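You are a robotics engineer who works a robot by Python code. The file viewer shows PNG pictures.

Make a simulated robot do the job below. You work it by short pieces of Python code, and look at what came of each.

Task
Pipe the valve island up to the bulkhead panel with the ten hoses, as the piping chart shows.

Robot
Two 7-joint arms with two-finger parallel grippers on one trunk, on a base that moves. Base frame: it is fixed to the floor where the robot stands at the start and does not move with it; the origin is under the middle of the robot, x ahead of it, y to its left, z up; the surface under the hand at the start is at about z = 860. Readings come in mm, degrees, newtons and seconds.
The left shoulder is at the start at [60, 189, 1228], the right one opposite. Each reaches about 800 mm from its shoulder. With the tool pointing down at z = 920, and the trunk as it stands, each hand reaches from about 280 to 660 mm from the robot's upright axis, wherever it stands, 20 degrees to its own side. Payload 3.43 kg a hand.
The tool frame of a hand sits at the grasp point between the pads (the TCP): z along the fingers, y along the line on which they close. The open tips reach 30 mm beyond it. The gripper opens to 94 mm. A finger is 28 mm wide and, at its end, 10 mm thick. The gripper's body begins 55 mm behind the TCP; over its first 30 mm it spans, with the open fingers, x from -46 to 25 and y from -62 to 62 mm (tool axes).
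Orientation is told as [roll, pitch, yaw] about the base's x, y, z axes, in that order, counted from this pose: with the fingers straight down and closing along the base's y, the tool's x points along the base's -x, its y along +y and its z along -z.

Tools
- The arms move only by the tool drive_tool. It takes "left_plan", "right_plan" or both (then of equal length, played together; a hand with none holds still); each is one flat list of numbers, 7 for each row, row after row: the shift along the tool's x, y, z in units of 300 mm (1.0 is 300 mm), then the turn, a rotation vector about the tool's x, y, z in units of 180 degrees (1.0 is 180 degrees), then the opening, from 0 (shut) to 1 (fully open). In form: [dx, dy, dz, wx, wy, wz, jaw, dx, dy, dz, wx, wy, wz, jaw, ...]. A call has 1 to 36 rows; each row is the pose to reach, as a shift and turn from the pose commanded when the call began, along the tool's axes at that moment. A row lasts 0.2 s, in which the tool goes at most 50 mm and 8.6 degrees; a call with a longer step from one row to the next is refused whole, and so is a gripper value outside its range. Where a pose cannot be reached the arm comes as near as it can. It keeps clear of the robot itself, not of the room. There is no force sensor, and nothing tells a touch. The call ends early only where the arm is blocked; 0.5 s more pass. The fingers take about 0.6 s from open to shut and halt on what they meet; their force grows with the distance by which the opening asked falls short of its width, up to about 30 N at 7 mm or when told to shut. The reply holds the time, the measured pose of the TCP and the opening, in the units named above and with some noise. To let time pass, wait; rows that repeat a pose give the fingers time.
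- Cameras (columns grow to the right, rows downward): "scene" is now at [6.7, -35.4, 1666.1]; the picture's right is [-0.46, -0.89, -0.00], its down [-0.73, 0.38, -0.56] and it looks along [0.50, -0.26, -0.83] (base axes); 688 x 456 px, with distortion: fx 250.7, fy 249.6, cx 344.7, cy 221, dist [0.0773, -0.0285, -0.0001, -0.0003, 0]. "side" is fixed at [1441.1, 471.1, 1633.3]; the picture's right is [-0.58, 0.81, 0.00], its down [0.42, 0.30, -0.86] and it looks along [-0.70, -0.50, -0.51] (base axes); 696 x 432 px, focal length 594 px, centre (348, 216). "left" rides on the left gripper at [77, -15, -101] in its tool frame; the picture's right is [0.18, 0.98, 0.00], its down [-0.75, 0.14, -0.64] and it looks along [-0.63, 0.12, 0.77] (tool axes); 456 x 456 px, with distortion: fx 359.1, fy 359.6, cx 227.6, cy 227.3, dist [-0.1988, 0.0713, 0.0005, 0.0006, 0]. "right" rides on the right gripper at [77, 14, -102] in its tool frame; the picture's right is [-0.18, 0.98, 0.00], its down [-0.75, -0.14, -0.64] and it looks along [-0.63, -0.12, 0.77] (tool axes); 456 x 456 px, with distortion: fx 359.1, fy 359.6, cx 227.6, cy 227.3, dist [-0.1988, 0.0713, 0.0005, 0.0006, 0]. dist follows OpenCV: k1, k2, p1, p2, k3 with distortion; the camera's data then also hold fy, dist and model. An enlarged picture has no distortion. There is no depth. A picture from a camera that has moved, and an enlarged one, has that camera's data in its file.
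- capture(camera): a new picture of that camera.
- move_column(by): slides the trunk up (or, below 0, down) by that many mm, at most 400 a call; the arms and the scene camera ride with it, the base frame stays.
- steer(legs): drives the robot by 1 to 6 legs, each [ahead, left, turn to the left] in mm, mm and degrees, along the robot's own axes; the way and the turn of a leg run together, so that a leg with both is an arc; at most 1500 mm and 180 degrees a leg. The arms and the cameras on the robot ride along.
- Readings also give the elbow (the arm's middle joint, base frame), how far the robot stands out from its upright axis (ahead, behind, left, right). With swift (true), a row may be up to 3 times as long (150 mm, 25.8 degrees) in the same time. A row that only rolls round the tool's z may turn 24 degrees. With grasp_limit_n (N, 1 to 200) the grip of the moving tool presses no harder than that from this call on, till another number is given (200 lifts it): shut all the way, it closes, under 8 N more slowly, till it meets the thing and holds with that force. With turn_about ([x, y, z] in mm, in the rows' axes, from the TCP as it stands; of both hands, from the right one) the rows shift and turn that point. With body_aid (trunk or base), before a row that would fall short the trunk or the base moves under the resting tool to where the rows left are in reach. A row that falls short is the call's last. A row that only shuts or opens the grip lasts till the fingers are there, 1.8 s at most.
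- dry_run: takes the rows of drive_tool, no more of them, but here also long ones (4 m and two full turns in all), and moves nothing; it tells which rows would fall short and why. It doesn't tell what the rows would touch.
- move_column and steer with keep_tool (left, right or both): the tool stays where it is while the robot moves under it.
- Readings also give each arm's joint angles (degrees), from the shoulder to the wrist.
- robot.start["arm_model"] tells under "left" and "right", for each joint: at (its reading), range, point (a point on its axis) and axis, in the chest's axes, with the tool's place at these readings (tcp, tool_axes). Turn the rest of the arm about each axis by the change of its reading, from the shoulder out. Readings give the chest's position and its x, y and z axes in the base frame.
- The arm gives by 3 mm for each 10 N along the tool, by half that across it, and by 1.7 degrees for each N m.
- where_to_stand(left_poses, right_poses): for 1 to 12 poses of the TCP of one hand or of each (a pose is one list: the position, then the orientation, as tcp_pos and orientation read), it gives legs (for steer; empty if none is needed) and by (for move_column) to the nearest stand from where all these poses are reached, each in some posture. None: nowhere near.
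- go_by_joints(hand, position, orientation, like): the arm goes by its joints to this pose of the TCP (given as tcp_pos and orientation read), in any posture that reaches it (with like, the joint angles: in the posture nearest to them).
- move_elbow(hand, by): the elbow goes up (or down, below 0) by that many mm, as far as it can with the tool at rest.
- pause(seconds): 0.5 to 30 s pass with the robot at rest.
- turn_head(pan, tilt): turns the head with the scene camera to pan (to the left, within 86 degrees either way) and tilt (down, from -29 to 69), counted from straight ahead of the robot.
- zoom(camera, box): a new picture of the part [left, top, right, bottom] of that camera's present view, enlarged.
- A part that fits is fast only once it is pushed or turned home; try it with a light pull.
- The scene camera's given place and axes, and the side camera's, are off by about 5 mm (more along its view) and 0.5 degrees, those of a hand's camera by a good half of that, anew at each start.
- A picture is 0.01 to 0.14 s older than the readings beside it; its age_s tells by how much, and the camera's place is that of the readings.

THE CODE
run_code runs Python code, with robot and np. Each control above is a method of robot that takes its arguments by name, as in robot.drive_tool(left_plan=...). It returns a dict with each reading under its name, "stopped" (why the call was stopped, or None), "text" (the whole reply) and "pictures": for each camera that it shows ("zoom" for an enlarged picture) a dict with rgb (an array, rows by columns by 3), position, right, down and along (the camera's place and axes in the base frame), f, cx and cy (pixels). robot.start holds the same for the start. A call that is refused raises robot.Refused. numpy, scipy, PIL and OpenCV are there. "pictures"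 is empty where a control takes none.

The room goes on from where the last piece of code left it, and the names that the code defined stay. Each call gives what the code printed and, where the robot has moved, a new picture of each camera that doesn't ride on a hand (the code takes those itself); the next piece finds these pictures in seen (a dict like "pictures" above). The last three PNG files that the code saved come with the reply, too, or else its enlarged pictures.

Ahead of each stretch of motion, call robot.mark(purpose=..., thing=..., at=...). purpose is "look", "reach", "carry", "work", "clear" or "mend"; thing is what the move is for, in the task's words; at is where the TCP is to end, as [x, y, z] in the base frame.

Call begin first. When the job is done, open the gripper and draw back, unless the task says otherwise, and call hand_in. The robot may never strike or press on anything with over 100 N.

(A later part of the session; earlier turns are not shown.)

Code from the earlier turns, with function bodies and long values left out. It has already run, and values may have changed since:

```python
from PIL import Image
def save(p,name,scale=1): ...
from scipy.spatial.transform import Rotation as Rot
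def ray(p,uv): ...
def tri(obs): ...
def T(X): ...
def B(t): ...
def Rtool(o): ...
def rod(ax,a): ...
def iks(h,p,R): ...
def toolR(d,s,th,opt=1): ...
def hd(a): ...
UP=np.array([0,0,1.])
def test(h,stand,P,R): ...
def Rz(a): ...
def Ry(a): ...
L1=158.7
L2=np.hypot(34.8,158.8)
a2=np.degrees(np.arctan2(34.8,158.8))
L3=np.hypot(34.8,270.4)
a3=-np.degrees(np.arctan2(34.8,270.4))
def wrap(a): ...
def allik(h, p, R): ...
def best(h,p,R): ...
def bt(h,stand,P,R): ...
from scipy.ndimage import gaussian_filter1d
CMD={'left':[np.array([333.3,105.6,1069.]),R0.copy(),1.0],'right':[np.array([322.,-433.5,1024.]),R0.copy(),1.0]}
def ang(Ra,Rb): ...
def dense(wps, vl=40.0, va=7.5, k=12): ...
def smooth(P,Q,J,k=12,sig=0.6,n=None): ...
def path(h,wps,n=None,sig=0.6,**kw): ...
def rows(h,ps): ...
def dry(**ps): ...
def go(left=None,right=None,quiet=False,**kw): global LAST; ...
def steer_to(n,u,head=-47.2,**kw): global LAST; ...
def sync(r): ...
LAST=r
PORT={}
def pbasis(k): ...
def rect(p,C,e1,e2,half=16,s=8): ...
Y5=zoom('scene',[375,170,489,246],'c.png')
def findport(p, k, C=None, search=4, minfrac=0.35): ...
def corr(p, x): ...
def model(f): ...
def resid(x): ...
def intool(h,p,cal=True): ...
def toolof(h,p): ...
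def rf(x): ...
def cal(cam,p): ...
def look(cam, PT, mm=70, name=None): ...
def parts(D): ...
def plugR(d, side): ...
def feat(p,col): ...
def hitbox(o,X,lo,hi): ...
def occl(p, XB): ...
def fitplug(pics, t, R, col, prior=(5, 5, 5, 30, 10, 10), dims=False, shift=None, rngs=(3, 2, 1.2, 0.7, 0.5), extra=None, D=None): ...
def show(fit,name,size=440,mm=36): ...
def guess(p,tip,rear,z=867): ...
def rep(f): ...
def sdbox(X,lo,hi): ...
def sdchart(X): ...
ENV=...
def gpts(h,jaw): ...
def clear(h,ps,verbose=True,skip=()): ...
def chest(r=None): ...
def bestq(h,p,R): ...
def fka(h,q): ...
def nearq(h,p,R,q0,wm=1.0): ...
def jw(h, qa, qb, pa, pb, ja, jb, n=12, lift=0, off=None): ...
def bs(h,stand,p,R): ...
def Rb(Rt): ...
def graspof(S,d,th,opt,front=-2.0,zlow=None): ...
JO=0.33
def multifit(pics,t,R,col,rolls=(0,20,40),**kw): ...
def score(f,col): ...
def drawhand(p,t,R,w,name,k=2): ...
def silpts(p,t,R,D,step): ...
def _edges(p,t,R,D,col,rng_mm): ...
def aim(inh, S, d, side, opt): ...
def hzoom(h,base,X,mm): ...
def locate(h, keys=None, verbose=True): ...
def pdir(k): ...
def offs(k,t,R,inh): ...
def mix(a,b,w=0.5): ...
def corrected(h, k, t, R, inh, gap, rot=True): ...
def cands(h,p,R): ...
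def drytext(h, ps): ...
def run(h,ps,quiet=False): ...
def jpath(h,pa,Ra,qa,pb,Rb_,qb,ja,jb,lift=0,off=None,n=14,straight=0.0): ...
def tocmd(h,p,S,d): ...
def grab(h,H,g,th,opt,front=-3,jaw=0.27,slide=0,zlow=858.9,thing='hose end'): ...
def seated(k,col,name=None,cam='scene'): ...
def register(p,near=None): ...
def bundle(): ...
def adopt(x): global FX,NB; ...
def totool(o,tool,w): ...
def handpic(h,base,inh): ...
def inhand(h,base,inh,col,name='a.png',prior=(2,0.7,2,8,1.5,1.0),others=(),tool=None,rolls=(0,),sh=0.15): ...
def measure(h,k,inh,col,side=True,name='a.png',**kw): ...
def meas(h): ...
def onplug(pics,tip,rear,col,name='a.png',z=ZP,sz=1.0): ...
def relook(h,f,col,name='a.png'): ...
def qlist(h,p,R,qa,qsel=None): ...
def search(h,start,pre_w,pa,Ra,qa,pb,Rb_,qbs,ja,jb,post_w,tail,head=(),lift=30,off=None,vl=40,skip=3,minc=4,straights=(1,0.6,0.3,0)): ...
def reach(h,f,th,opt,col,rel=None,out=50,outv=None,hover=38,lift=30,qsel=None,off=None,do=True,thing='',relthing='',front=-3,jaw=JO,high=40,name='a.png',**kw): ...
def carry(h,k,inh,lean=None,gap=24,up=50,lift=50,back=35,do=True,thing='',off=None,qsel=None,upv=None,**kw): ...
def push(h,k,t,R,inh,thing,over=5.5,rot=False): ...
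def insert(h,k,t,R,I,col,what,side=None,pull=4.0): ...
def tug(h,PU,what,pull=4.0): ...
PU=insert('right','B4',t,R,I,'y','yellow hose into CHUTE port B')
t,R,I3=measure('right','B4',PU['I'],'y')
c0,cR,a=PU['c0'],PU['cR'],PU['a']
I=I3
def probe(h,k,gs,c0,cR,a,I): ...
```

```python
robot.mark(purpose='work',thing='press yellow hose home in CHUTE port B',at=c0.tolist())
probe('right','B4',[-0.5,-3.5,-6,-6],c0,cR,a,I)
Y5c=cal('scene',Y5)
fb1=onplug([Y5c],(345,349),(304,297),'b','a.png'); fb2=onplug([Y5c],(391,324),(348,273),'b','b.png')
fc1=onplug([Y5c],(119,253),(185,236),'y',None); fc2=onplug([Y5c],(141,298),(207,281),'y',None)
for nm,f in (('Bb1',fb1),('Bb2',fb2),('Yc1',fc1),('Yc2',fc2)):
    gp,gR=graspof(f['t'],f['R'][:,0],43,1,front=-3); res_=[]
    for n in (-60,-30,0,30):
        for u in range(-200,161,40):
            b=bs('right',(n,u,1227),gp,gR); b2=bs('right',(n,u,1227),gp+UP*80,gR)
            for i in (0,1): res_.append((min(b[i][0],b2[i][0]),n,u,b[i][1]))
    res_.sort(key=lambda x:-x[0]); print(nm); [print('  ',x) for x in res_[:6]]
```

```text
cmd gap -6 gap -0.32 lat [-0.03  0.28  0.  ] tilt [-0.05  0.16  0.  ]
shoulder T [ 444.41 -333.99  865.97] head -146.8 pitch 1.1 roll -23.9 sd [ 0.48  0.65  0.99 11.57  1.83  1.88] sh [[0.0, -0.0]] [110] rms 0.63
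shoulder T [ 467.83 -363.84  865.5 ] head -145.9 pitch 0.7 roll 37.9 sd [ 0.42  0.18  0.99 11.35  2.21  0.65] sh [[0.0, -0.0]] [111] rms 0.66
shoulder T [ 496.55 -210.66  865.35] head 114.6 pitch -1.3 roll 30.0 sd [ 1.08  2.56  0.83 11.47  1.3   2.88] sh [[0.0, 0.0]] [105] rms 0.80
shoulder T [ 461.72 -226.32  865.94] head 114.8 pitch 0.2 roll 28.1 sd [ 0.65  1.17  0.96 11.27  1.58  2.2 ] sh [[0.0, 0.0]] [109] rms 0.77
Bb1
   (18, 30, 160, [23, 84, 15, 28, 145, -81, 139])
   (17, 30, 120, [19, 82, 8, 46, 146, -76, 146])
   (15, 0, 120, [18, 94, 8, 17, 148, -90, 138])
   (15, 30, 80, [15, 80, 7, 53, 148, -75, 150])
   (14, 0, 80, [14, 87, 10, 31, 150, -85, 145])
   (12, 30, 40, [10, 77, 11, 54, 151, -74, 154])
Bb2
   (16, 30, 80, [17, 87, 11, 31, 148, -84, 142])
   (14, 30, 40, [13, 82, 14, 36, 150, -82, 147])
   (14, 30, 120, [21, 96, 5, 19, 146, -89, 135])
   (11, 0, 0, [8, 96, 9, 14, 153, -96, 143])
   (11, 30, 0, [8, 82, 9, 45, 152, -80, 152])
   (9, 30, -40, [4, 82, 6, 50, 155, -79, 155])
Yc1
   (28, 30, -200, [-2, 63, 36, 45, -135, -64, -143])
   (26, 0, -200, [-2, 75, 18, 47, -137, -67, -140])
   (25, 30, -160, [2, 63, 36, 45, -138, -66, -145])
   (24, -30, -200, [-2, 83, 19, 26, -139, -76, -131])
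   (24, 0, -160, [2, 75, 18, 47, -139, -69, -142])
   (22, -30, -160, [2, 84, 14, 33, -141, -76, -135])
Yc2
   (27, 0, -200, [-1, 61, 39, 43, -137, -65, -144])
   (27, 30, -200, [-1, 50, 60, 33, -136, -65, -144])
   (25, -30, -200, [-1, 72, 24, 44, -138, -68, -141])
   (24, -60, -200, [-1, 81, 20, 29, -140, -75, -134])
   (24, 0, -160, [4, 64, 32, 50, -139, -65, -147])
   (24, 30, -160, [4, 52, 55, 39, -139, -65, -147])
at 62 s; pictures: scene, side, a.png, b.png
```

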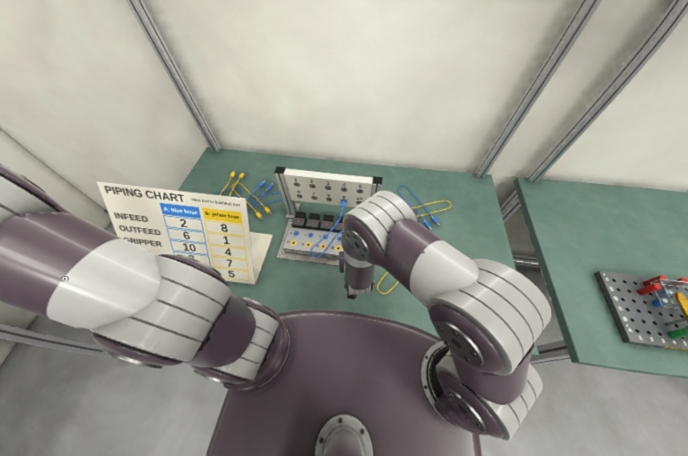

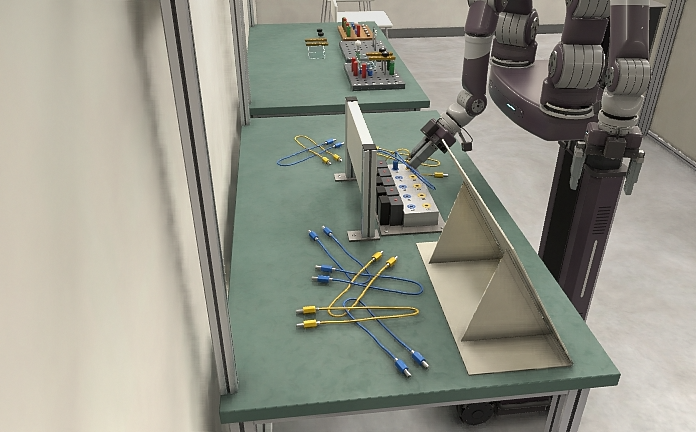

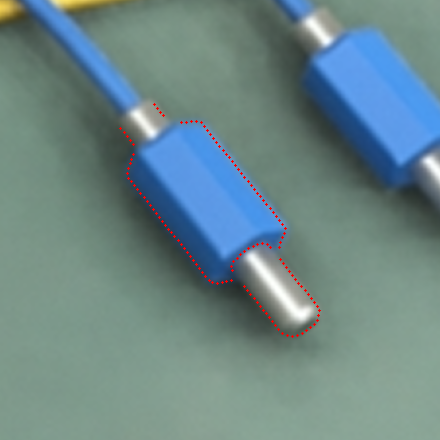

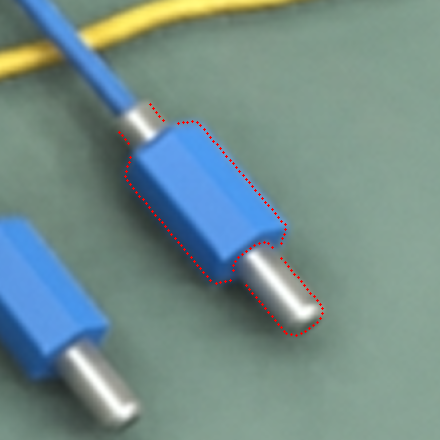

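```python
def moveto(h,pb,Rb_,qb,rel=None,out=50,outv=None,jaw=JO,lift=20,off=None,do=True,purpose='reach',thing='',relthing='',**kw):
    if rel is not None:
        c0,cR=rel; head=[(c0,cR,0.),(c0,cR,0.27)]; pa=c0-cR[:,2]*out+(0 if outv is None else B(outv)); w=[(pa,cR,0.3)]; st_=head[-1]
    else:
        head=[]; pa,cR,j=CMD[h]; w=[]; st_=tuple(CMD[h])
        if outv is not None: pa=pa+B(outv); w=[(pa,cR,j)]
    qa,m=nearq(h,pa,cR,LAST[h+'_joint angles'],wm=0.2)
    ps=search(h,st_,w,pa,cR,qa,pb,Rb_,[np.array(qb,float)],(w[-1][2] if w else st_[2]),jaw,[],[],head,lift,off,skip=3 if (head or outv is not None) else 0,**kw)
    if not do or ps is None: return ps
    if head:
        robot.mark(purpose='clear',thing=relthing,at=pa.tolist()); go(quiet=True,**{h:head})
    robot.mark(purpose=purpose,thing=thing,at=pb.tolist()); r=run(h,ps); return not r['stopped']
def armclear(h,q,stand=None):
    s=1 if h=='left' else -1; A=Rz(s*q[0]); a=np.radians([q[1],q[1]+q[2]+a2,q[1]+q[2]+q[3]+a3]); Ls=np.array([L1,L2,L3])
    J=np.array([58.7,189*s,0])+np.cumsum(np.stack([Ls*np.sin(a),0*a,Ls*np.cos(a)],1),0)@A.T
    if stand is None: c,Rc=chest(); J=T(J@Rc.T+c)
    else: J=J+np.array(stand,float)
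    X=np.vstack([J[0]+(J[1]-J[0])*t for t in np.linspace(0,1,5)]+[J[1]+(J[2]-J[1])*t for t in np.linspace(0,1,12)])
    return {k:round(float((fn(X)-52).min())) for k,fn in ENV.items() if (fn(X)-52).min()<70},J.round().tolist()
gp,gR=graspof(fb1['t'],fb1['R'][:,0],42,1,front=-3)
for stand in [(10,100,1227),(20,60,1227),(20,100,1227),(20,130,1227)]:
    b=bs('right',stand,gp,gR)[1]; print(stand,b,armclear('right',b[1],stand))
qm=np.array([22,35,35,88,100,-55,70.]); pm,Rm=fka('right',qm); print(T(pm),T(Rm[:,2]),T(pm)+[140,200,0])
```

```text
(10, 100, 1227) (15, [16, 85, 6, 40, 149, -80, 145]) ({'panel': 33}, [[221.0, -133.0, 1241.0], [373.0, -176.0, 1203.0], [591.0, -239.0, 1052.0]])
(20, 60, 1227) (13, [12, 78, 13, 47, 151, -76, 151]) ({'panel': 45}, [[231.0, -161.0, 1260.0], [385.0, -194.0, 1222.0], [588.0, -237.0, 1045.0]])
(20, 100, 1227) (15, [17, 80, 15, 39, 149, -78, 146]) ({'panel': 36}, [[228.0, -135.0, 1255.0], [377.0, -180.0, 1206.0], [586.0, -244.0, 1043.0]])
(20, 130, 1227) (16, [20, 83, 15, 32, 147, -80, 142]) ({'panel': 22}, [[227.0, -113.0, 1246.0], [370.0, -165.0, 1190.0], [586.0, -243.0, 1043.0]])
[ 249.84 -593.88 1023.79] [-0.22 -0.78 -0.59] [ 389.84 -393.88 1023.79]
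at 62 s; pictures: none, as the robot has not moved
```

```python
qm=np.array([14,35,35,88,100,-55,70.]); pm,Rm=fka('right',qm); print(T(pm),T(pm)+[140,170,0])
ok=moveto('right',pm,Rm,qm,rel=(c0,cR),outv=[0,0,15],thing='far blue hose for NEST A',relthing='yellow hose in CHUTE port B')
def sync(r):
    for h in CMD:
        ps_=[np.array(r[h+'_tcp_pos'])]; Rm=Rtool(r[h+'_orientation'])
        t,R=toolof(h,robot.capture(camera=h)['pictures'][h]); CMD[h][0]=(t+ps_[0])/2; CMD[h][1]=Rm@Rot.from_rotvec(Rot.from_matrix(Rm.T@R).as_rotvec()/2).as_matrix()
if ok is True:
    robot.mark(purpose='reach',thing='far blue hose for NEST A',at=(pm+B([140,170,0])).tolist())
    steer_to(20,70)
    look('scene',[300,-100,900],420,name='a.png')
    ps=reach('right',fb1,42,1,'b',do=False)
```

```text
[ 289.04 -547.49 1023.79] [ 429.04 -377.49 1023.79]
 q [ 14.  35.  35.  88. 100. -55.  70.] 1 (row 30: joint 5 at its end (1 is at the shoulder); short by 4.0 mm and 115.0 degrees; another 
 q [ 14.  35.  35.  88. 100. -55.  70.] 0.6 (row 30: joint 5 at its end (1 is at the shoulder); short by 3.0 mm and 115.0 degrees; another 
 q [ 14.  35.  35.  88. 100. -55.  70.] 0.3 (row 30: joint 5 at its end (1 is at the shoulder); short by 4.0 mm and 115.0 degrees; another 
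 q [ 14.  35.  35.  88. 100. -55.  70.] 0 (row 30: joint 5 at its end (1 is at the shoulder); short by 4.0 mm and 115.0 degrees; another
at 62 s; pictures: scene, side
```

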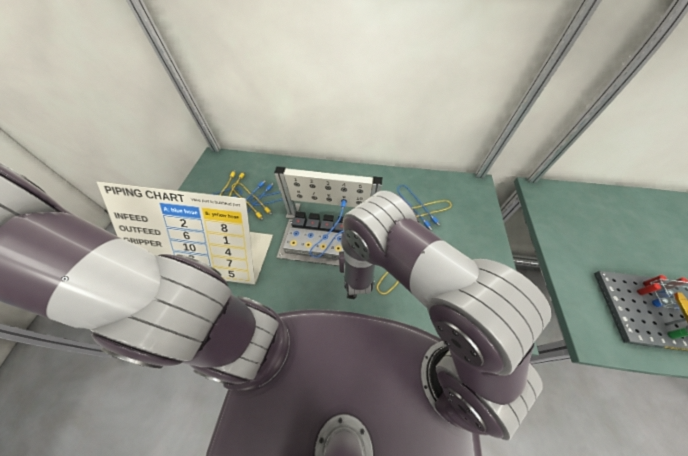

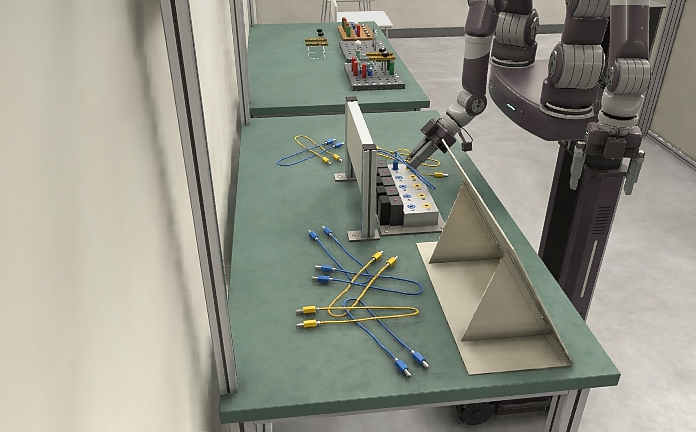

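```python
def rows(h,ps):
    p0,Rc,_=CMD[h]; out=[]; prev=np.zeros(3)
    for p,R,j in ps:
        rv=Rot.from_matrix(Rc.T@R).as_rotvec(); n=np.linalg.norm(rv)
        if n>1e-6:
            alt=rv/n*(n-2*np.pi)
            if np.linalg.norm(alt-prev)<np.linalg.norm(rv-prev): rv=alt
        prev=rv; out+=list(Rc.T@(p-p0)/300)+list(rv/np.pi)+[float(j)]
    return [float(x) for x in out]
ps=moveto('right',pm,Rm,qm,rel=(c0,cR),outv=[0,0,15],do=False)
if ps: 
    rv=np.array(rows('right',ps)).reshape(-1,7)[:,3:6]*180; print(np.linalg.norm(rv,axis=1).round(), np.linalg.norm(np.diff(rv,axis=0),axis=1).round(1))
```

```text
OK q [ 14.  35.  35.  88. 100. -55.  70.] 1 29 {}
[[253.0, -71.0, 949.0], [229.0, -105.0, 996.0], [237.0, -161.0, 1007.0], [244.0, -217.0, 1016.0], [252.0, -273.0, 1023.0], [259.0, -328.0, 1028.0], [267.0, -384.0, 1030.0], [274.0, -440.0, 1029.0], [282.0, -496.0, 1027.0], [289.0, -545.0, 1024.0]]
[  0.   0.   4.  12.  19.  26.  34.  41.  48.  56.  63.  70.  78.  85.  92.  99. 107. 114. 121. 128. 135. 142. 149. 157. 163. 170. 177. 181. 182.] [0.5 3.8 7.2 7.  7.7 7.6 7.  7.6 7.6 7.  7.6 7.6 7.  7.6 7.  7.6 7.6 7.  7.6 7.7 7.1 7.7 7.8 7.2 8.  7.8 4.7 1. ]
at 62 s; pictures: scene, side
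```

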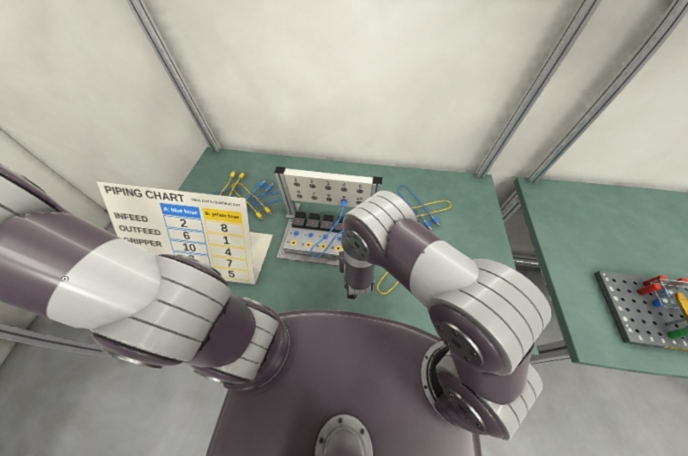

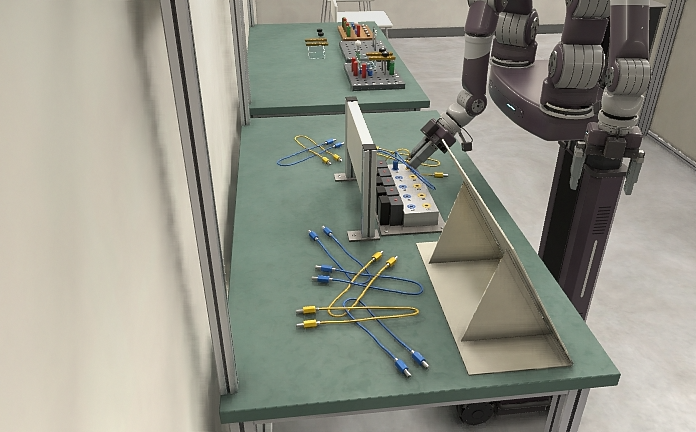

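```python
gp,gR=graspof(fb1['t'],fb1['R'][:,0],44,2,front=-3)
for stand in [(20,70,1227),(20,100,1227),(20,20,1227),(0,70,1227)]:
    b=bs('right',stand,gp,gR)[1]; print(stand,b,bs('right',stand,gp+UP*80,gR)[1],armclear('right',b[1],stand)[0])
for stand in [(-120,-100,1227),(-120,-60,1227),(-120,-20,1227)]:
    for la in (180,170):
        vR=Rb(toolR(-UP,hd(la),44,2)); print(stand,la,bs('right',stand,B(PORT['A3'])+UP*15-30*vR[:,2],vR))
    gp2,gR2=graspof(B([375,-262,866]),B(hd(-36)),45,1,front=-3); print('   Yb',bs('right',stand,gp2,gR2),bs('right',stand,gp2,gR2@np.diag([-1,-1,1])))
qm=np.array([12,35,35,88,100,-58,-20.]); pm,Rm=fka('right',qm); print(T(pm),T(pm)+[140,170,0])
ps=moveto('right',pm,Rm,qm,rel=(c0,cR),outv=[0,0,15],do=False)
```

```text
(20, 70, 1227) (14, [13, 81, 12, 43, 149, -79, -31]) (14, [13, 66, 14, 53, 149, -81, -32]) {'panel': 39}
(20, 100, 1227) (16, [16, 84, 8, 42, 148, -80, -34]) (16, [16, 68, 13, 50, 148, -82, -35]) {'panel': 30}
(20, 20, 1227) (11, [8, 81, 6, 53, 152, -78, -25]) (11, [8, 70, 3, 66, 152, -79, -26]) {'panel': 57}
(0, 70, 1227) (13, [13, 88, 10, 31, 150, -87, -34]) (13, [13, 71, 14, 43, 150, -87, -34]) {'panel': 30}
(-120, -100, 1227) 180 [(19, [-52, 23, 73, 62, -105, 36, -30]), (21, [-52, 23, 73, 62, 75, -36, 150])]
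(-120, -100, 1227) 170 [(14, [-55, 29, 66, 61, -90, 40, -34]), (26, [-55, 29, 66, 61, 90, -40, 146])]
   Yb [(15, [-24, 29, 76, 61, -105, 40, -19]), (13, [-24, 27, 81, 56, 77, -39, 158])] [(13, [-24, 27, 81, 56, -103, 39, 158]), (50, [-24, 47, 41, 90, 62, -44, -3])]
(-120, -60, 1227) 180 [(18, [-48, 20, 73, 71, -117, 37, -20]), (14, [-48, 17, 78, 67, 65, -36, 157])]
(-120, -60, 1227) 170 [(15, [-51, 21, 77, 61, -96, 39, -31]), (20, [-51, 23, 72, 65, 81, -39, 152])]
   Yb [(16, [-18, 27, 78, 63, -115, 39, -15]), (10, [-18, 24, 83, 58, 67, -38, 162])] [(10, [-18, 24, 83, 58, -113, 38, 162]), (50, [-18, 45, 44, 91, 54, -45, 0])]
(-120, -20, 1227) 180 [(17, [-42, 15, 76, 76, -128, 38, -13]), (9, [-42, 10, 85, 69, 57, -35, 161])]
(-120, -20, 1227) 170 [(16, [-46, 18, 76, 70, -108, 39, -21]), (14, [-46, 15, 81, 66, 74, -38, 156])]
   Yb [(16, [-10, 26, 78, 66, -125, 39, -12]), (7, [-10, 21, 87, 57, 59, -36, 163])] [(7, [-10, 21, 87, 57, -121, 36, 163]), (50, [-10, 45, 44, 93, 45, -46, 2])]
[ 292.39 -539.89 1031.7 ] [ 432.39 -369.89 1031.7 ]
 OK q [ 12.  35.  35.  88. 100. -58. -20.] 1 19 {}
[[253.0, -71.0, 949.0], [232.0, -124.0, 1001.0], [245.0, -214.0, 1018.0], [258.0, -305.0, 1030.0], [272.0, -397.0, 1035.0], [285.0, -486.0, 1034.0], [292.0, -540.0, 1032.0]]
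at 62 s; pictures: scene, side
```

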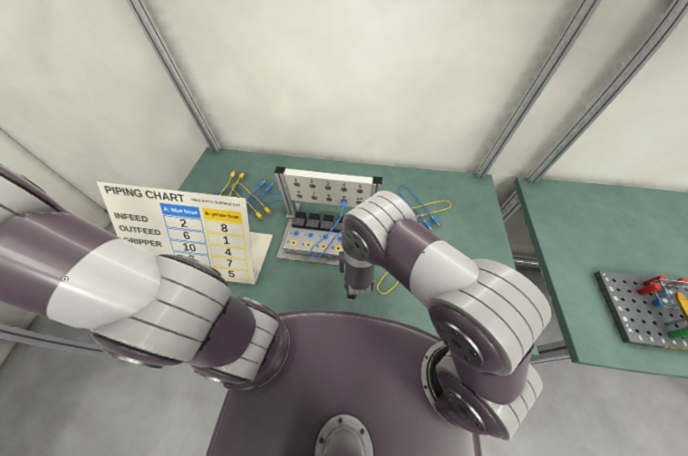

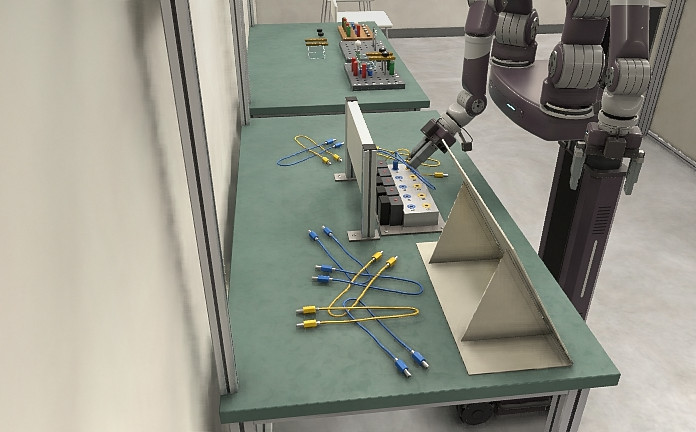

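```python
ok=moveto('right',pm,Rm,qm,rel=(c0,cR),outv=[0,0,15],thing='far blue hose for NEST A',relthing='yellow hose in CHUTE port B')
if ok is True:
    robot.mark(purpose='reach',thing='far blue hose for NEST A',at=(pm+B([140,170,0])).tolist())
    steer_to(20,70)
    look('scene',[300,-100,900],420,name='a.png')
    ps=reach('right',fb1,44,2,'b',do=False,lift=0)
```

```text
OK q [ 12.  35.  35.  88. 100. -58. -20.] 1 19 {}
[[253.0, -71.0, 949.0], [232.0, -124.0, 1001.0], [245.0, -214.0, 1018.0], [258.0, -305.0, 1030.0], [272.0, -397.0, 1035.0], [285.0, -486.0, 1034.0], [292.0, -540.0, 1032.0]]
right T [ 294.19 -542.42 1031.6 ] err(T) [ 1.81 -2.52 -0.1 ] rot [ 0.03  0.17 -0.09] w 30.4 q [12.2, 35.4, 33.9, 89.1, 99.5, -57.8, -19.5] t 67.3
chest T [  19.77   69.19 1229.1 ] [60.1, 36.2, -47.0] None
from [ 12.  34.  36.  87. 100. -58. -20.] to [(-22, [13, 86, -1, 52, -31, 78, 150]), (14, [13, 81, 12, 43, 149, -79, -31])]
 OK q [ 13.  66.  16.  52. 150. -81. -32.] 1 11 {}
[[434.0, -368.0, 1029.0], [449.0, -347.0, 1005.0], [465.0, -325.0, 980.0], [473.0, -316.0, 932.0]]
at 69 s; pictures: scene, side, a.png
```

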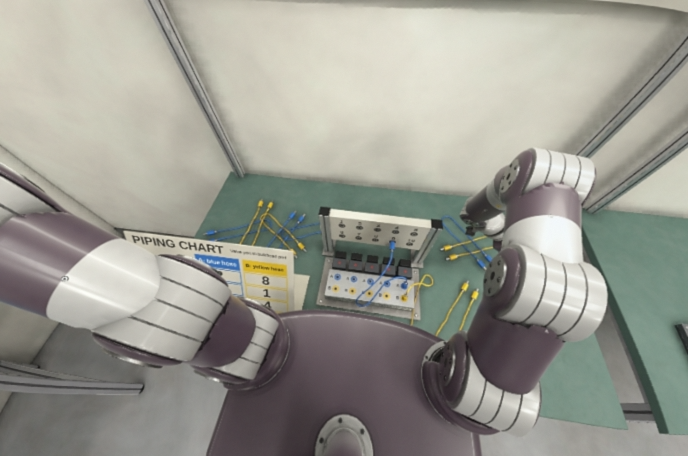

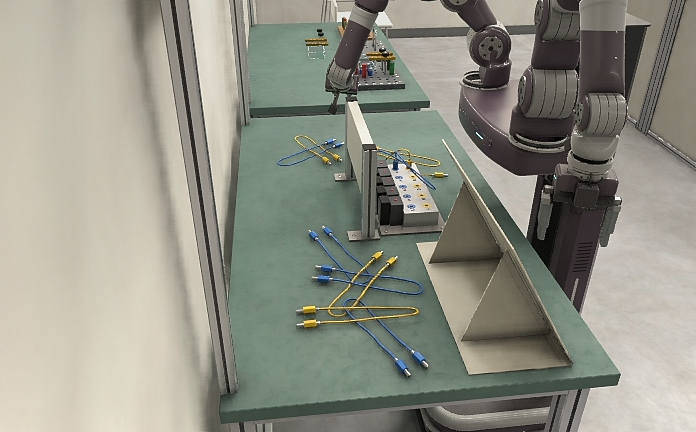

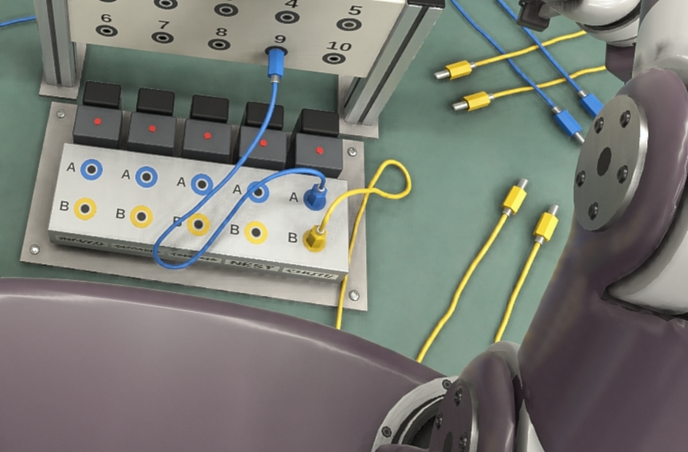

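```python
res=reach('right',fb1,44,2,'b',lift=0,thing='far blue hose for NEST A, first end')
```

```text
from [ 12.  34.  36.  87. 100. -58. -20.] to [(-22, [13, 86, -1, 52, -31, 78, 150]), (14, [13, 81, 12, 43, 149, -79, -31])]
 OK q [ 13.  66.  16.  52. 150. -81. -32.] 1 11 {}
[[434.0, -368.0, 1029.0], [449.0, -347.0, 1005.0], [465.0, -325.0, 980.0], [473.0, -316.0, 932.0]]
right T [ 472.01 -317.42  930.3 ] err(T) [-0.53 -1.85  0.7 ] rot [-0.11  0.04 -0.14] w 30.4 q [13.1, 73.9, 12.9, 49.2, 149.3, -79.6, -30.6] t 72.4
shoulder T [ 442.98 -333.34  865.26] head -145.8 pitch -1.7 roll 30.3 sd [0.9  0.22 0.4  1.48 0.32 0.3 ] sh [[-0.0, 0.0]] [144] rms 0.63
at 72 s; pictures: scene, side, a.png
```

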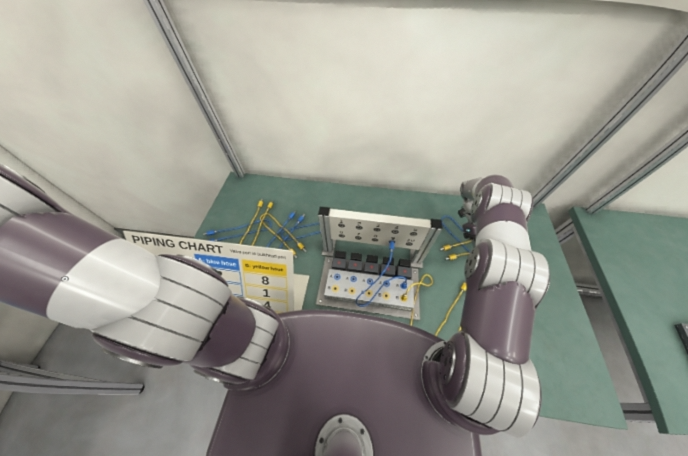

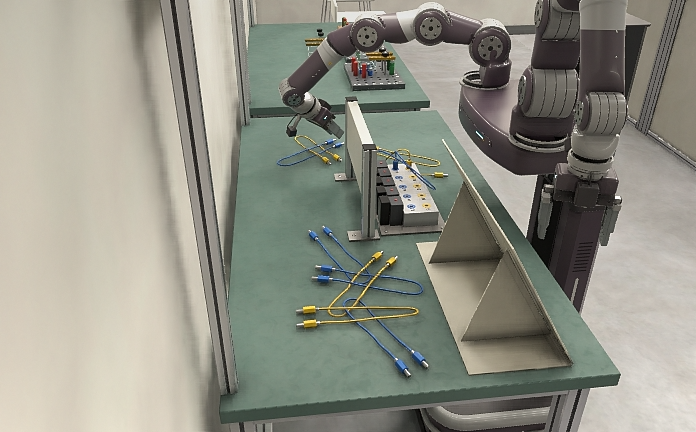

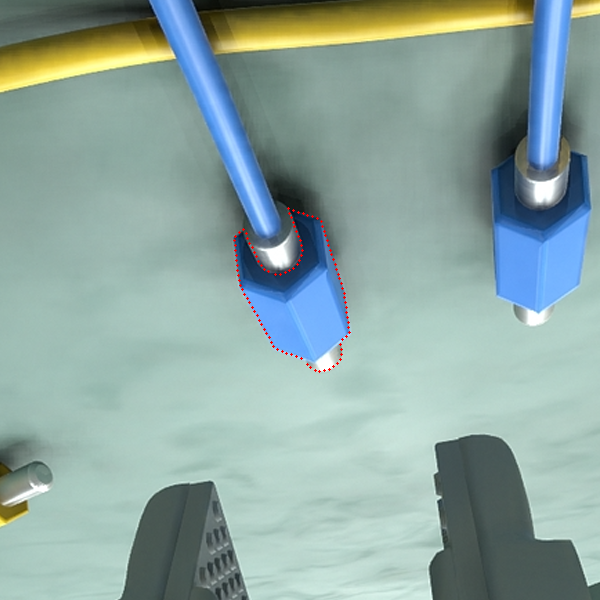

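```python
H,g=res
INH=grab('right',H,g,44,2,jaw=0.27,front=-3.3,zlow=859.4,thing='far blue hose for NEST A, first end')
base=robot.capture(camera='right')['pictures']['right']; INH=inhand('right',base,INH,'b',rolls=(0,20,40),prior=(1,0.7,1,8,1.5,1.0))
qm=np.array([0,35,35,88,110,-50,55.]); _,Rm=fka('right',qm); pm=B([390,-280,1010])
print(T(Rm[:,2]),T(Rm@INH[1][:,0]))
for s in (0,0.5,1): print(bs('right',(20-140*s,70-170*s,1227),pm,Rm)[1])
```

```text
5 every row is in reach
right T [ 468.58 -314.8   891.4 ] err(T) [-2.47 -1.13  0.9 ] rot [-0.18  0.   -0.1 ] w 11.8 q [12.7, 80.6, 11.9, 44.7, 148.9, -78.2, -30.2] t 74.0
in hand [-7.21  0.08 41.08] theta 45.4 yaw 0.4 tip [-17.05   0.17  51.04] sd [0.79 0.34 0.13 1.76 0.31 0.74] [57] rms 0.69 []
[-0.   -0.72 -0.69] [-0.7  -0.56 -0.44]
(41, [2, 23, 41, 103, 99, -47, 68])
(44, [-11, 33, 36, 87, 120, -55, 55])
(31, [-19, 46, 31, 63, 133, -68, 43])
at 74 s; pictures: scene, side, a.png
```

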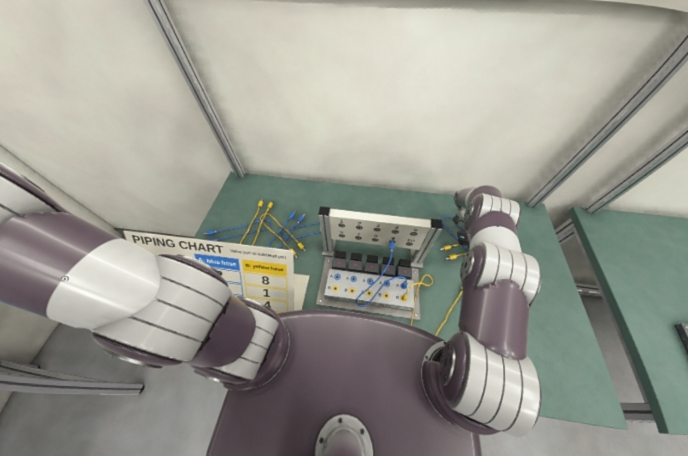

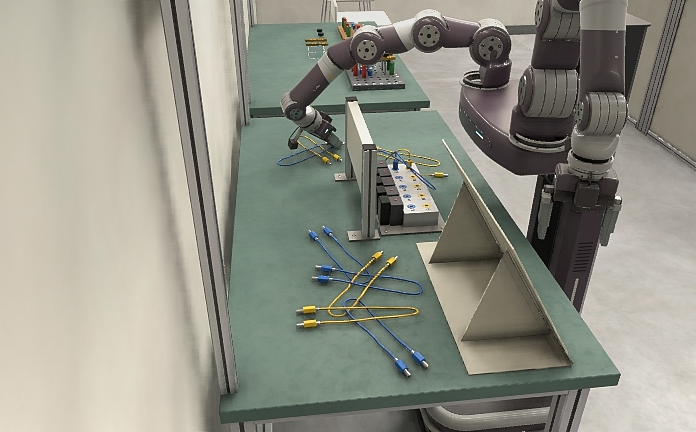

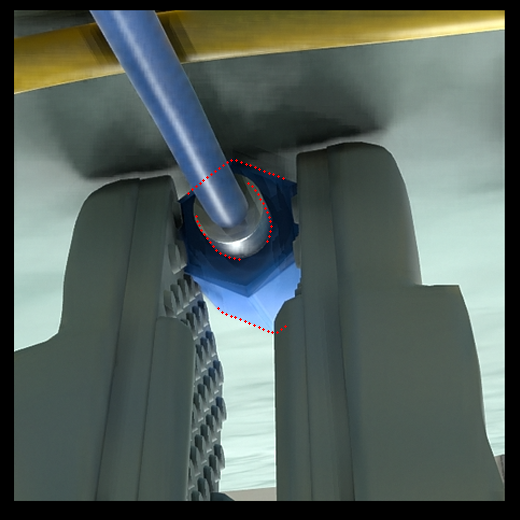

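```python
pm=B([360,-290,1010]); qb=bestq('right',pm,Rm)[1][1]
ok=moveto('right',pm,Rm,qb,outv=[0,0,50],jaw=0.,lift=10,purpose='carry',thing='blue hose end to NEST port A',vl=34)
if ok is True:
    steer_to(-120,-100,keep_tool='right'); print(LAST['right_joint angles'],T(meas('right')))
    look('scene',[330,-150,900],420,name='a.png'); look('side',PORT['A3']+[0,0,20],name='b.png')
```

```text
q [  5.  19.  46. 107.  93. -46.  73.] 1 too close {('panel', 'wrist'): (-21.8, 5)}
 q [  5.  19.  46. 107.  93. -46.  73.] 0.6 too close {('panel', 'wrist'): (-10.2, 5)}
 q [  5.  19.  46. 107.  93. -46.  73.] 0.3 too close {('panel', 'wrist'): (-1.1, 5)}
 OK q [  5.  19.  46. 107.  93. -46.  73.] 0 13 {('panel', 'wrist'): (6.4, 6)}
[[471.0, -314.0, 900.0], [462.0, -322.0, 959.0], [439.0, -331.0, 996.0], [401.0, -316.0, 1014.0], [360.0, -290.0, 1010.0]]
right T [ 357.46 -290.12 1011.4 ] err(T) [-2.54 -0.12  1.4 ] rot [ 0.01 -0.12 -0.23] w 11.8 q [4.6, 12.2, 55.9, 100.6, 96.4, -46.2, 68.9] t 77.3
chest T [-119.9  -102.54 1228.6 ] [-158.7, 18.7, -47.4] None
[-19.3, 40.9, 33.2, 72.4, 130.7, -63.5, 48.9] [ 358.47 -292.56 1011.3 ]
at 82 s; pictures: scene, side, a.png, b.png
```

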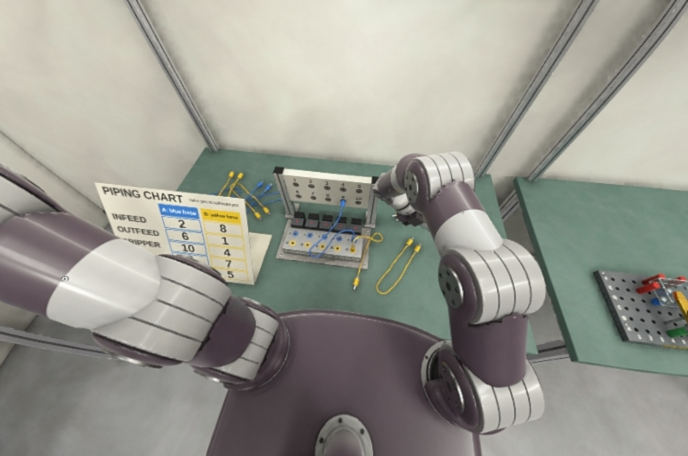

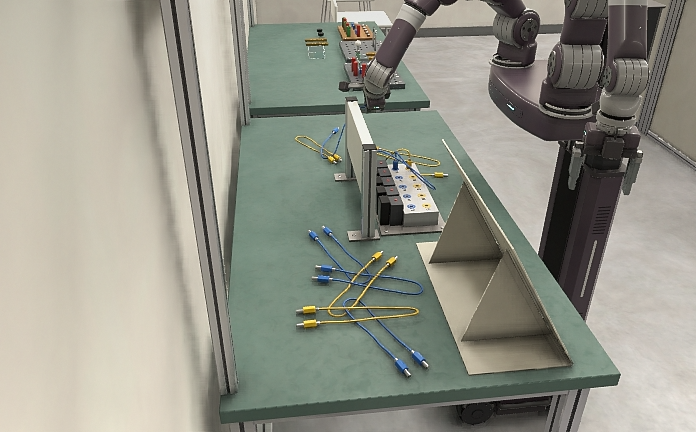

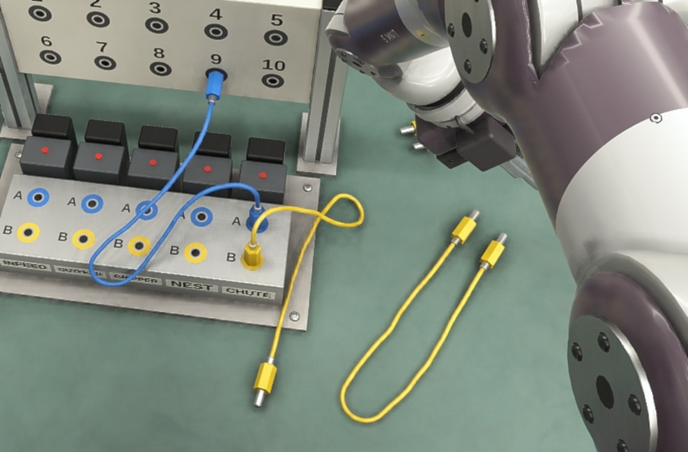

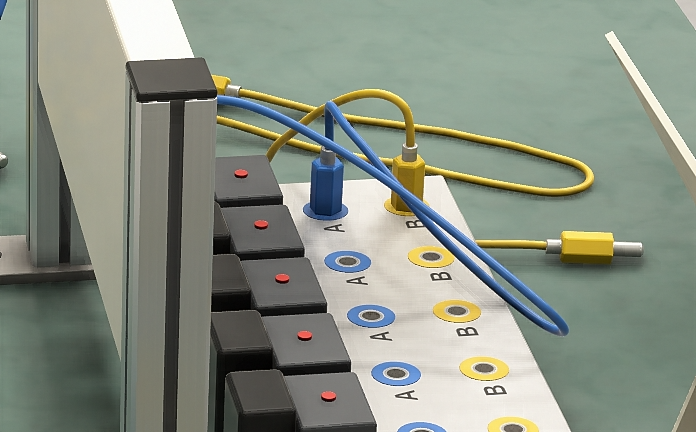

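```python
Ps=look('scene',[330,-150,900],420); Pd=look('side',PORT['A3']+[0,0,20])
def resamp(P,n=120):
    P=np.array(P,float); s=np.r_[0,np.cumsum(np.linalg.norm(np.diff(P,axis=0),axis=1))]; t=np.linspace(0,s[-1],n); return np.stack([np.interp(t,s,P[:,i]) for i in range(P.shape[1])],1)
def curve3d(p1,c1,p2,c2,n=120):
    a=resamp(c1,n); b=resamp(c2,n); ra=np.array([ray(p1,u) for u in a]); rb=np.array([ray(p2,u) for u in b])
    cr=np.cross(ra[:,None],rb[None]); D=np.abs(cr@(p2['position']-p1['position']))/np.linalg.norm(cr,axis=2)
    C=np.full((n,n),1e9); C[0,0]=0
    for i in range(n):
        for j in range(n):
            if i or j: C[i,j]=D[i,j]+min(C[i-1,j]+.3 if i else 1e9,C[i,j-1]+.3 if j else 1e9,C[i-1,j-1] if i and j else 1e9)
    i=j=n-1; out=[]
    while i or j:
        out.append(T(tri([(p1,a[i]),(p2,b[j])])[0])); k=np.argmin([C[i-1,j-1] if i and j else 1e9,C[i-1,j]+.3 if i else 1e9,C[i,j-1]+.3 if j else 1e9]); i,j=[(i-1,j-1),(i-1,j),(i,j-1)][k]
    return resamp(gaussian_filter1d(np.array(out[::-1]),2,axis=0,mode='nearest'),24)
cv_=curve3d(Ps,[(258,205),(253,191),(235,185),(212,188),(188,203),(170,225),(155,250),(135,275),(110,284),(92,270),(100,250),(130,222),(165,185),(195,145),(212,105)],Pd,[(328,150),(328,105),(345,130),(375,170),(420,215),(470,270),(520,315),(555,335),(567,325),(540,290),(480,245),(420,205),(350,155),(290,120),(220,100),(190,98)])
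print(cv_.round().tolist()); print(PORT['A3'])
ps=carry('right','A3',INH,lean=175,do=False,up=15,lift=20,minc=10)
```

```text
[[323.0, -65.0, 942.0], [324.0, -57.0, 957.0], [324.0, -42.0, 962.0], [321.0, -26.0, 960.0], [314.0, -12.0, 953.0], [305.0, -0.0, 945.0], [294.0, 9.0, 935.0], [284.0, 16.0, 924.0], [273.0, 24.0, 914.0], [262.0, 33.0, 905.0], [252.0, 46.0, 901.0], [245.0, 60.0, 906.0], [249.0, 70.0, 919.0], [260.0, 67.0, 931.0], [271.0, 57.0, 938.0], [283.0, 46.0, 944.0], [295.0, 36.0, 950.0], [307.0, 26.0, 956.0], [319.0, 16.0, 963.0], [332.0, 7.0, 970.0], [345.0, -1.0, 976.0], [360.0, -7.0, 981.0], [376.0, -11.0, 985.0], [392.0, -15.0, 987.0]]
[322.5  -13.56 905.09]
from [-19.  38.  36.  71. 132. -65.  47.] to [(18, [-54, 19, 76, 57, -89, 37, -41]), (26, [-54, 23, 66, 67, 86, -37, 145])]
 OK q [-54.  19.  61.  74.  88. -37. 142.] 1 15 {}
[[358.0, -290.0, 1018.0], [344.0, -225.0, 1033.0], [327.0, -144.0, 1031.0], [308.0, -57.0, 1012.0], [299.0, -11.0, 975.0]]
at 82 s; pictures: scene, side, 407_zoom.png, 409_zoom.png
```

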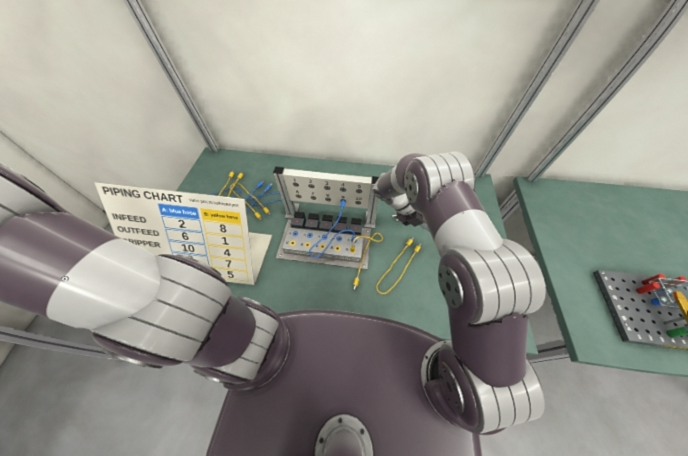

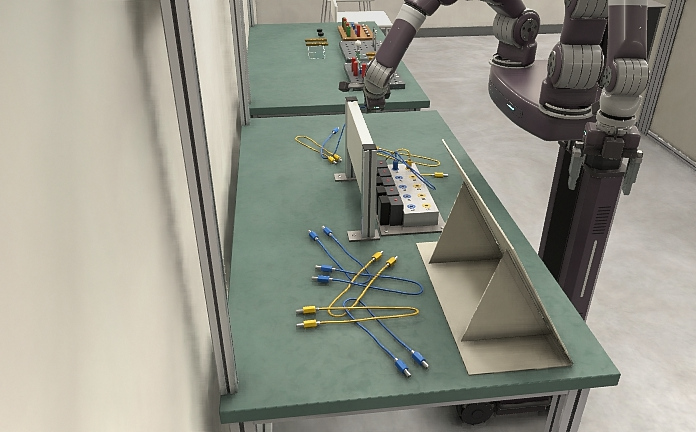

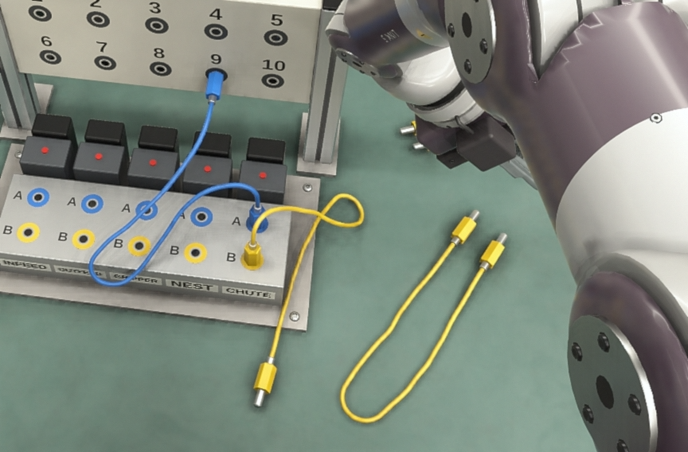

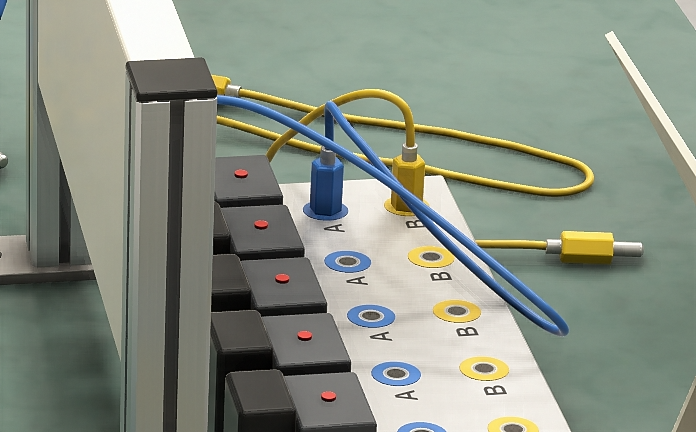

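```python
def carry(h,k,inh,lean=None,gap=23,up=50,lift=50,appr=None,do=True,thing='',off=None,qsel=None,upv=None,minc=9,**kw):
    a=pdir(k); side=(B(hd(180 if lean is None else lean)) if isinstance(k,str) else B([0,np.sin(np.radians(lean or 0)),np.cos(np.radians(lean or 0))]))
    tp,tR=aim(inh,B(PORT[k])-a*gap,a,side,0); p0,Rc,_=CMD[h]
    pa=p0+UP*up+(0 if upv is None else B(upv)); qa,m=nearq(h,pa,Rc,LAST[h+'_joint angles'],wm=0.2)
    pts=[tp-a*35] if appr is None else [tp+B(o) for o in appr]; pb=pts[0]
    print('from',np.round(qa),'to',bestq(h,tp,tR))
    ps=search(h,tuple(CMD[h]),[(pa,Rc,0.)],pa,Rc,qa,pb,tR,qlist(h,pb,tR,qa,qsel),0.,0.,[(p,tR,0.,0.6) for p in pts[1:]]+[(tp,tR,0.,0.5)],[(tp+a*(gap+6),tR,0.)],lift=lift,off=off,vl=34,skip=2,minc=minc,**kw)
    if not do or ps is None: return ps
    robot.mark(purpose='carry',thing=thing,at=tp.tolist()); r=run(h,ps); return not r['stopped']
ok=carry('right','A3',INH,lean=175,up=10,lift=20,appr=[(-52,-8,52),(-46,-5,3)],thing='blue hose end to NEST port A')
if ok is True:
    save(robot.capture(camera='right')['pictures']['right'],'b.png',1.3); look('side',PORT['A3']+[0,0,20],name='c.png')
    t,R,I=measure('right','A3',INH,'b')
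```

```text
from [-19.  41.  29.  75. 131. -64.  49.] to [(18, [-54, 19, 76, 57, -89, 37, -41]), (26, [-54, 24, 66, 67, 86, -37, 145])]
 OK q [-60.   9.  66.  81.  92. -40. 145.] 1 18 {('island', 'tip'): (24.9, 15)}
[[357.0, -289.0, 1016.0], [331.0, -225.0, 1033.0], [298.0, -144.0, 1037.0], [263.0, -58.0, 1024.0], [251.0, -18.0, 983.0], [287.0, -13.0, 963.0]]
right T [298.37 -12.03 963.5 ] err(T) [-0.48 -0.56  1.11] rot [ 0.06 -0.06 -0.11] w 11.8 q [-53.6, 22.8, 66.9, 66.4, 85.6, -37.0, 145.5] t 87.2
ports [('A1', 1.0), ('B1', 0.8), ('A2', 0.8), ('A3', 0.3)] corr T [-0.31 -0.82 -0.52] [-0.    0.02 -0.09] res [0.0, -0.2, -0.1, 0.1, 0.1, 0.2, -0.2, -0.4]
registered side 7 [0.06 0.02] [0.01 0.01]
in hand [-7.38 -0.04 41.42] theta 44.8 yaw 0.0 tip [-17.31  -0.04  51.29] sd [0.27 0.27 0.13 2.25 0.28 0.64] [41, 91] rms 0.71 [[-0.0, -0.0]]
tip - port (T) [-1.15 -1.27  8.6 ] gap of shoulder 22.70 tilt [-0.47  0.4   0.  ]
at 87 s; pictures: scene, side, b.png, c.png, a.png
```

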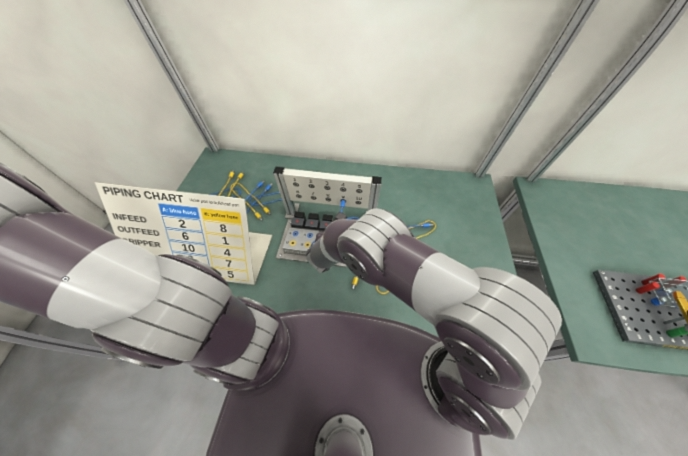

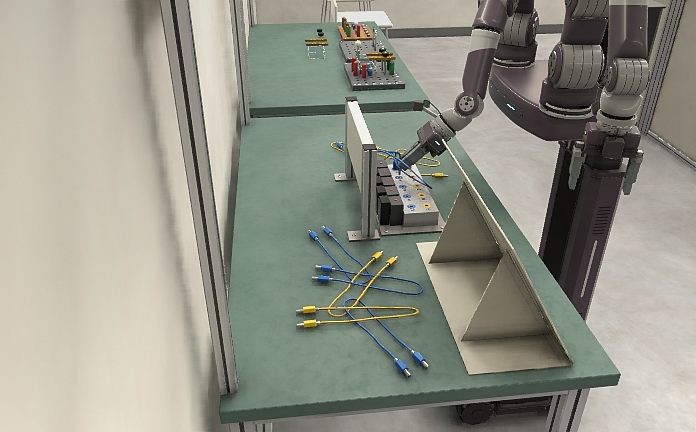

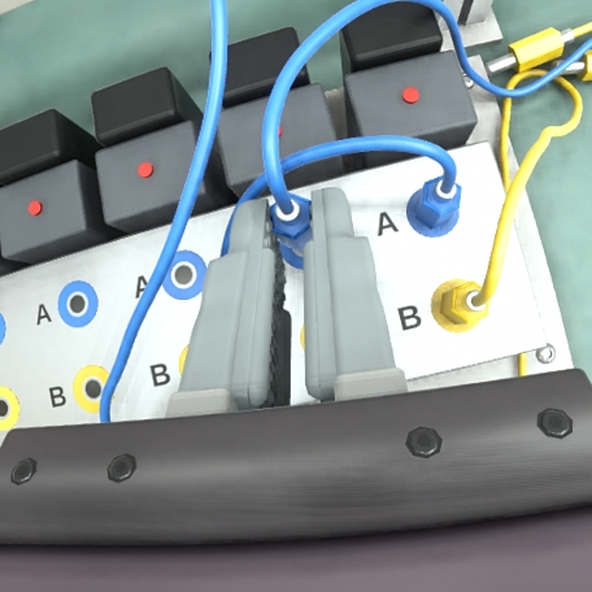

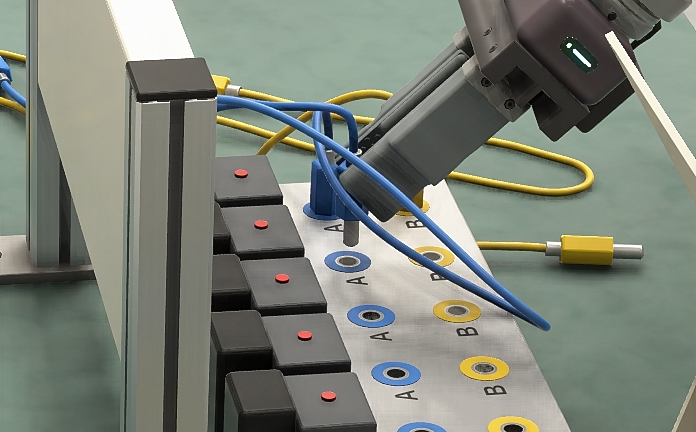

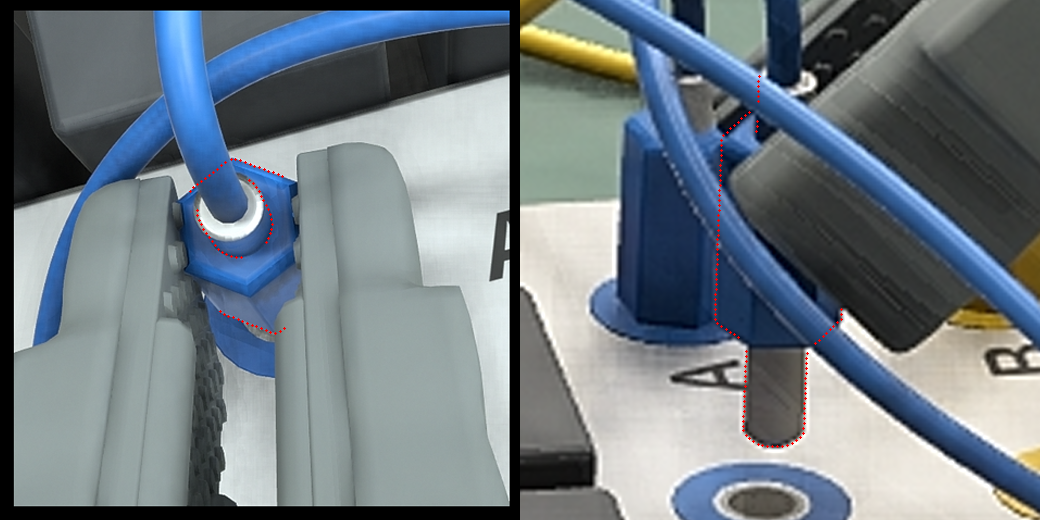

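```python
PU=insert('right','A3',t,R,I,'b','blue hose into NEST port A',pull=3.4)
```

```text
ports [('A1', 1.0), ('B1', 0.8), ('A2', 0.8)] corr T [-0.63  0.27 -0.31] [ 0.05 -0.04  0.  ] res [-0.3, 0.1, 0.2, -0.3, 0.2, 0.1]
registered side 8 [0.06 0.02] [0.02 0.02]
in hand [-6.89 -0.65 41.73] theta 42.3 yaw 0.4 tip [-17.24  -0.54  51.16] sd [0.28 0.27 0.18 3.85 0.37 0.67] [37, 97] rms 0.86 [[-0.0, -0.0]]
tip - port (T) [0.27 0.78 4.31] gap of shoulder 18.40 tilt [-2.58 -0.2   0.06]
halfway lag 1.8
home lag 5.5 w 11.8
ports [('A1', 1.0), ('B1', 0.7), ('A2', 1.0)] corr T [ 0.14  0.19 -0.24] [-0.01  0.03 -0.05] res [0.1, -0.0, -0.1, 0.0, -0.0, 0.0]
registered side 6 [0.05 0.03] [0.01 0.01]
in hand [-7.46 -0.18 41.19] theta 44.2 yaw -0.2 tip [-17.49  -0.24  50.96] sd [0.29 0.27 0.1  1.93 0.27 0.67] [53, 75] rms 0.77 [[0.1, 0.0]]
tip - port (T) [ -0.19   0.38 -14.16] gap of shoulder -0.06 tilt [0.21 0.29 0.  ]
GAP -0.06 (with the earlier in-hand pose -0.02)
pull: moved out 0.11 lag 2.5
at 92 s; pictures: scene, side, a.png
```

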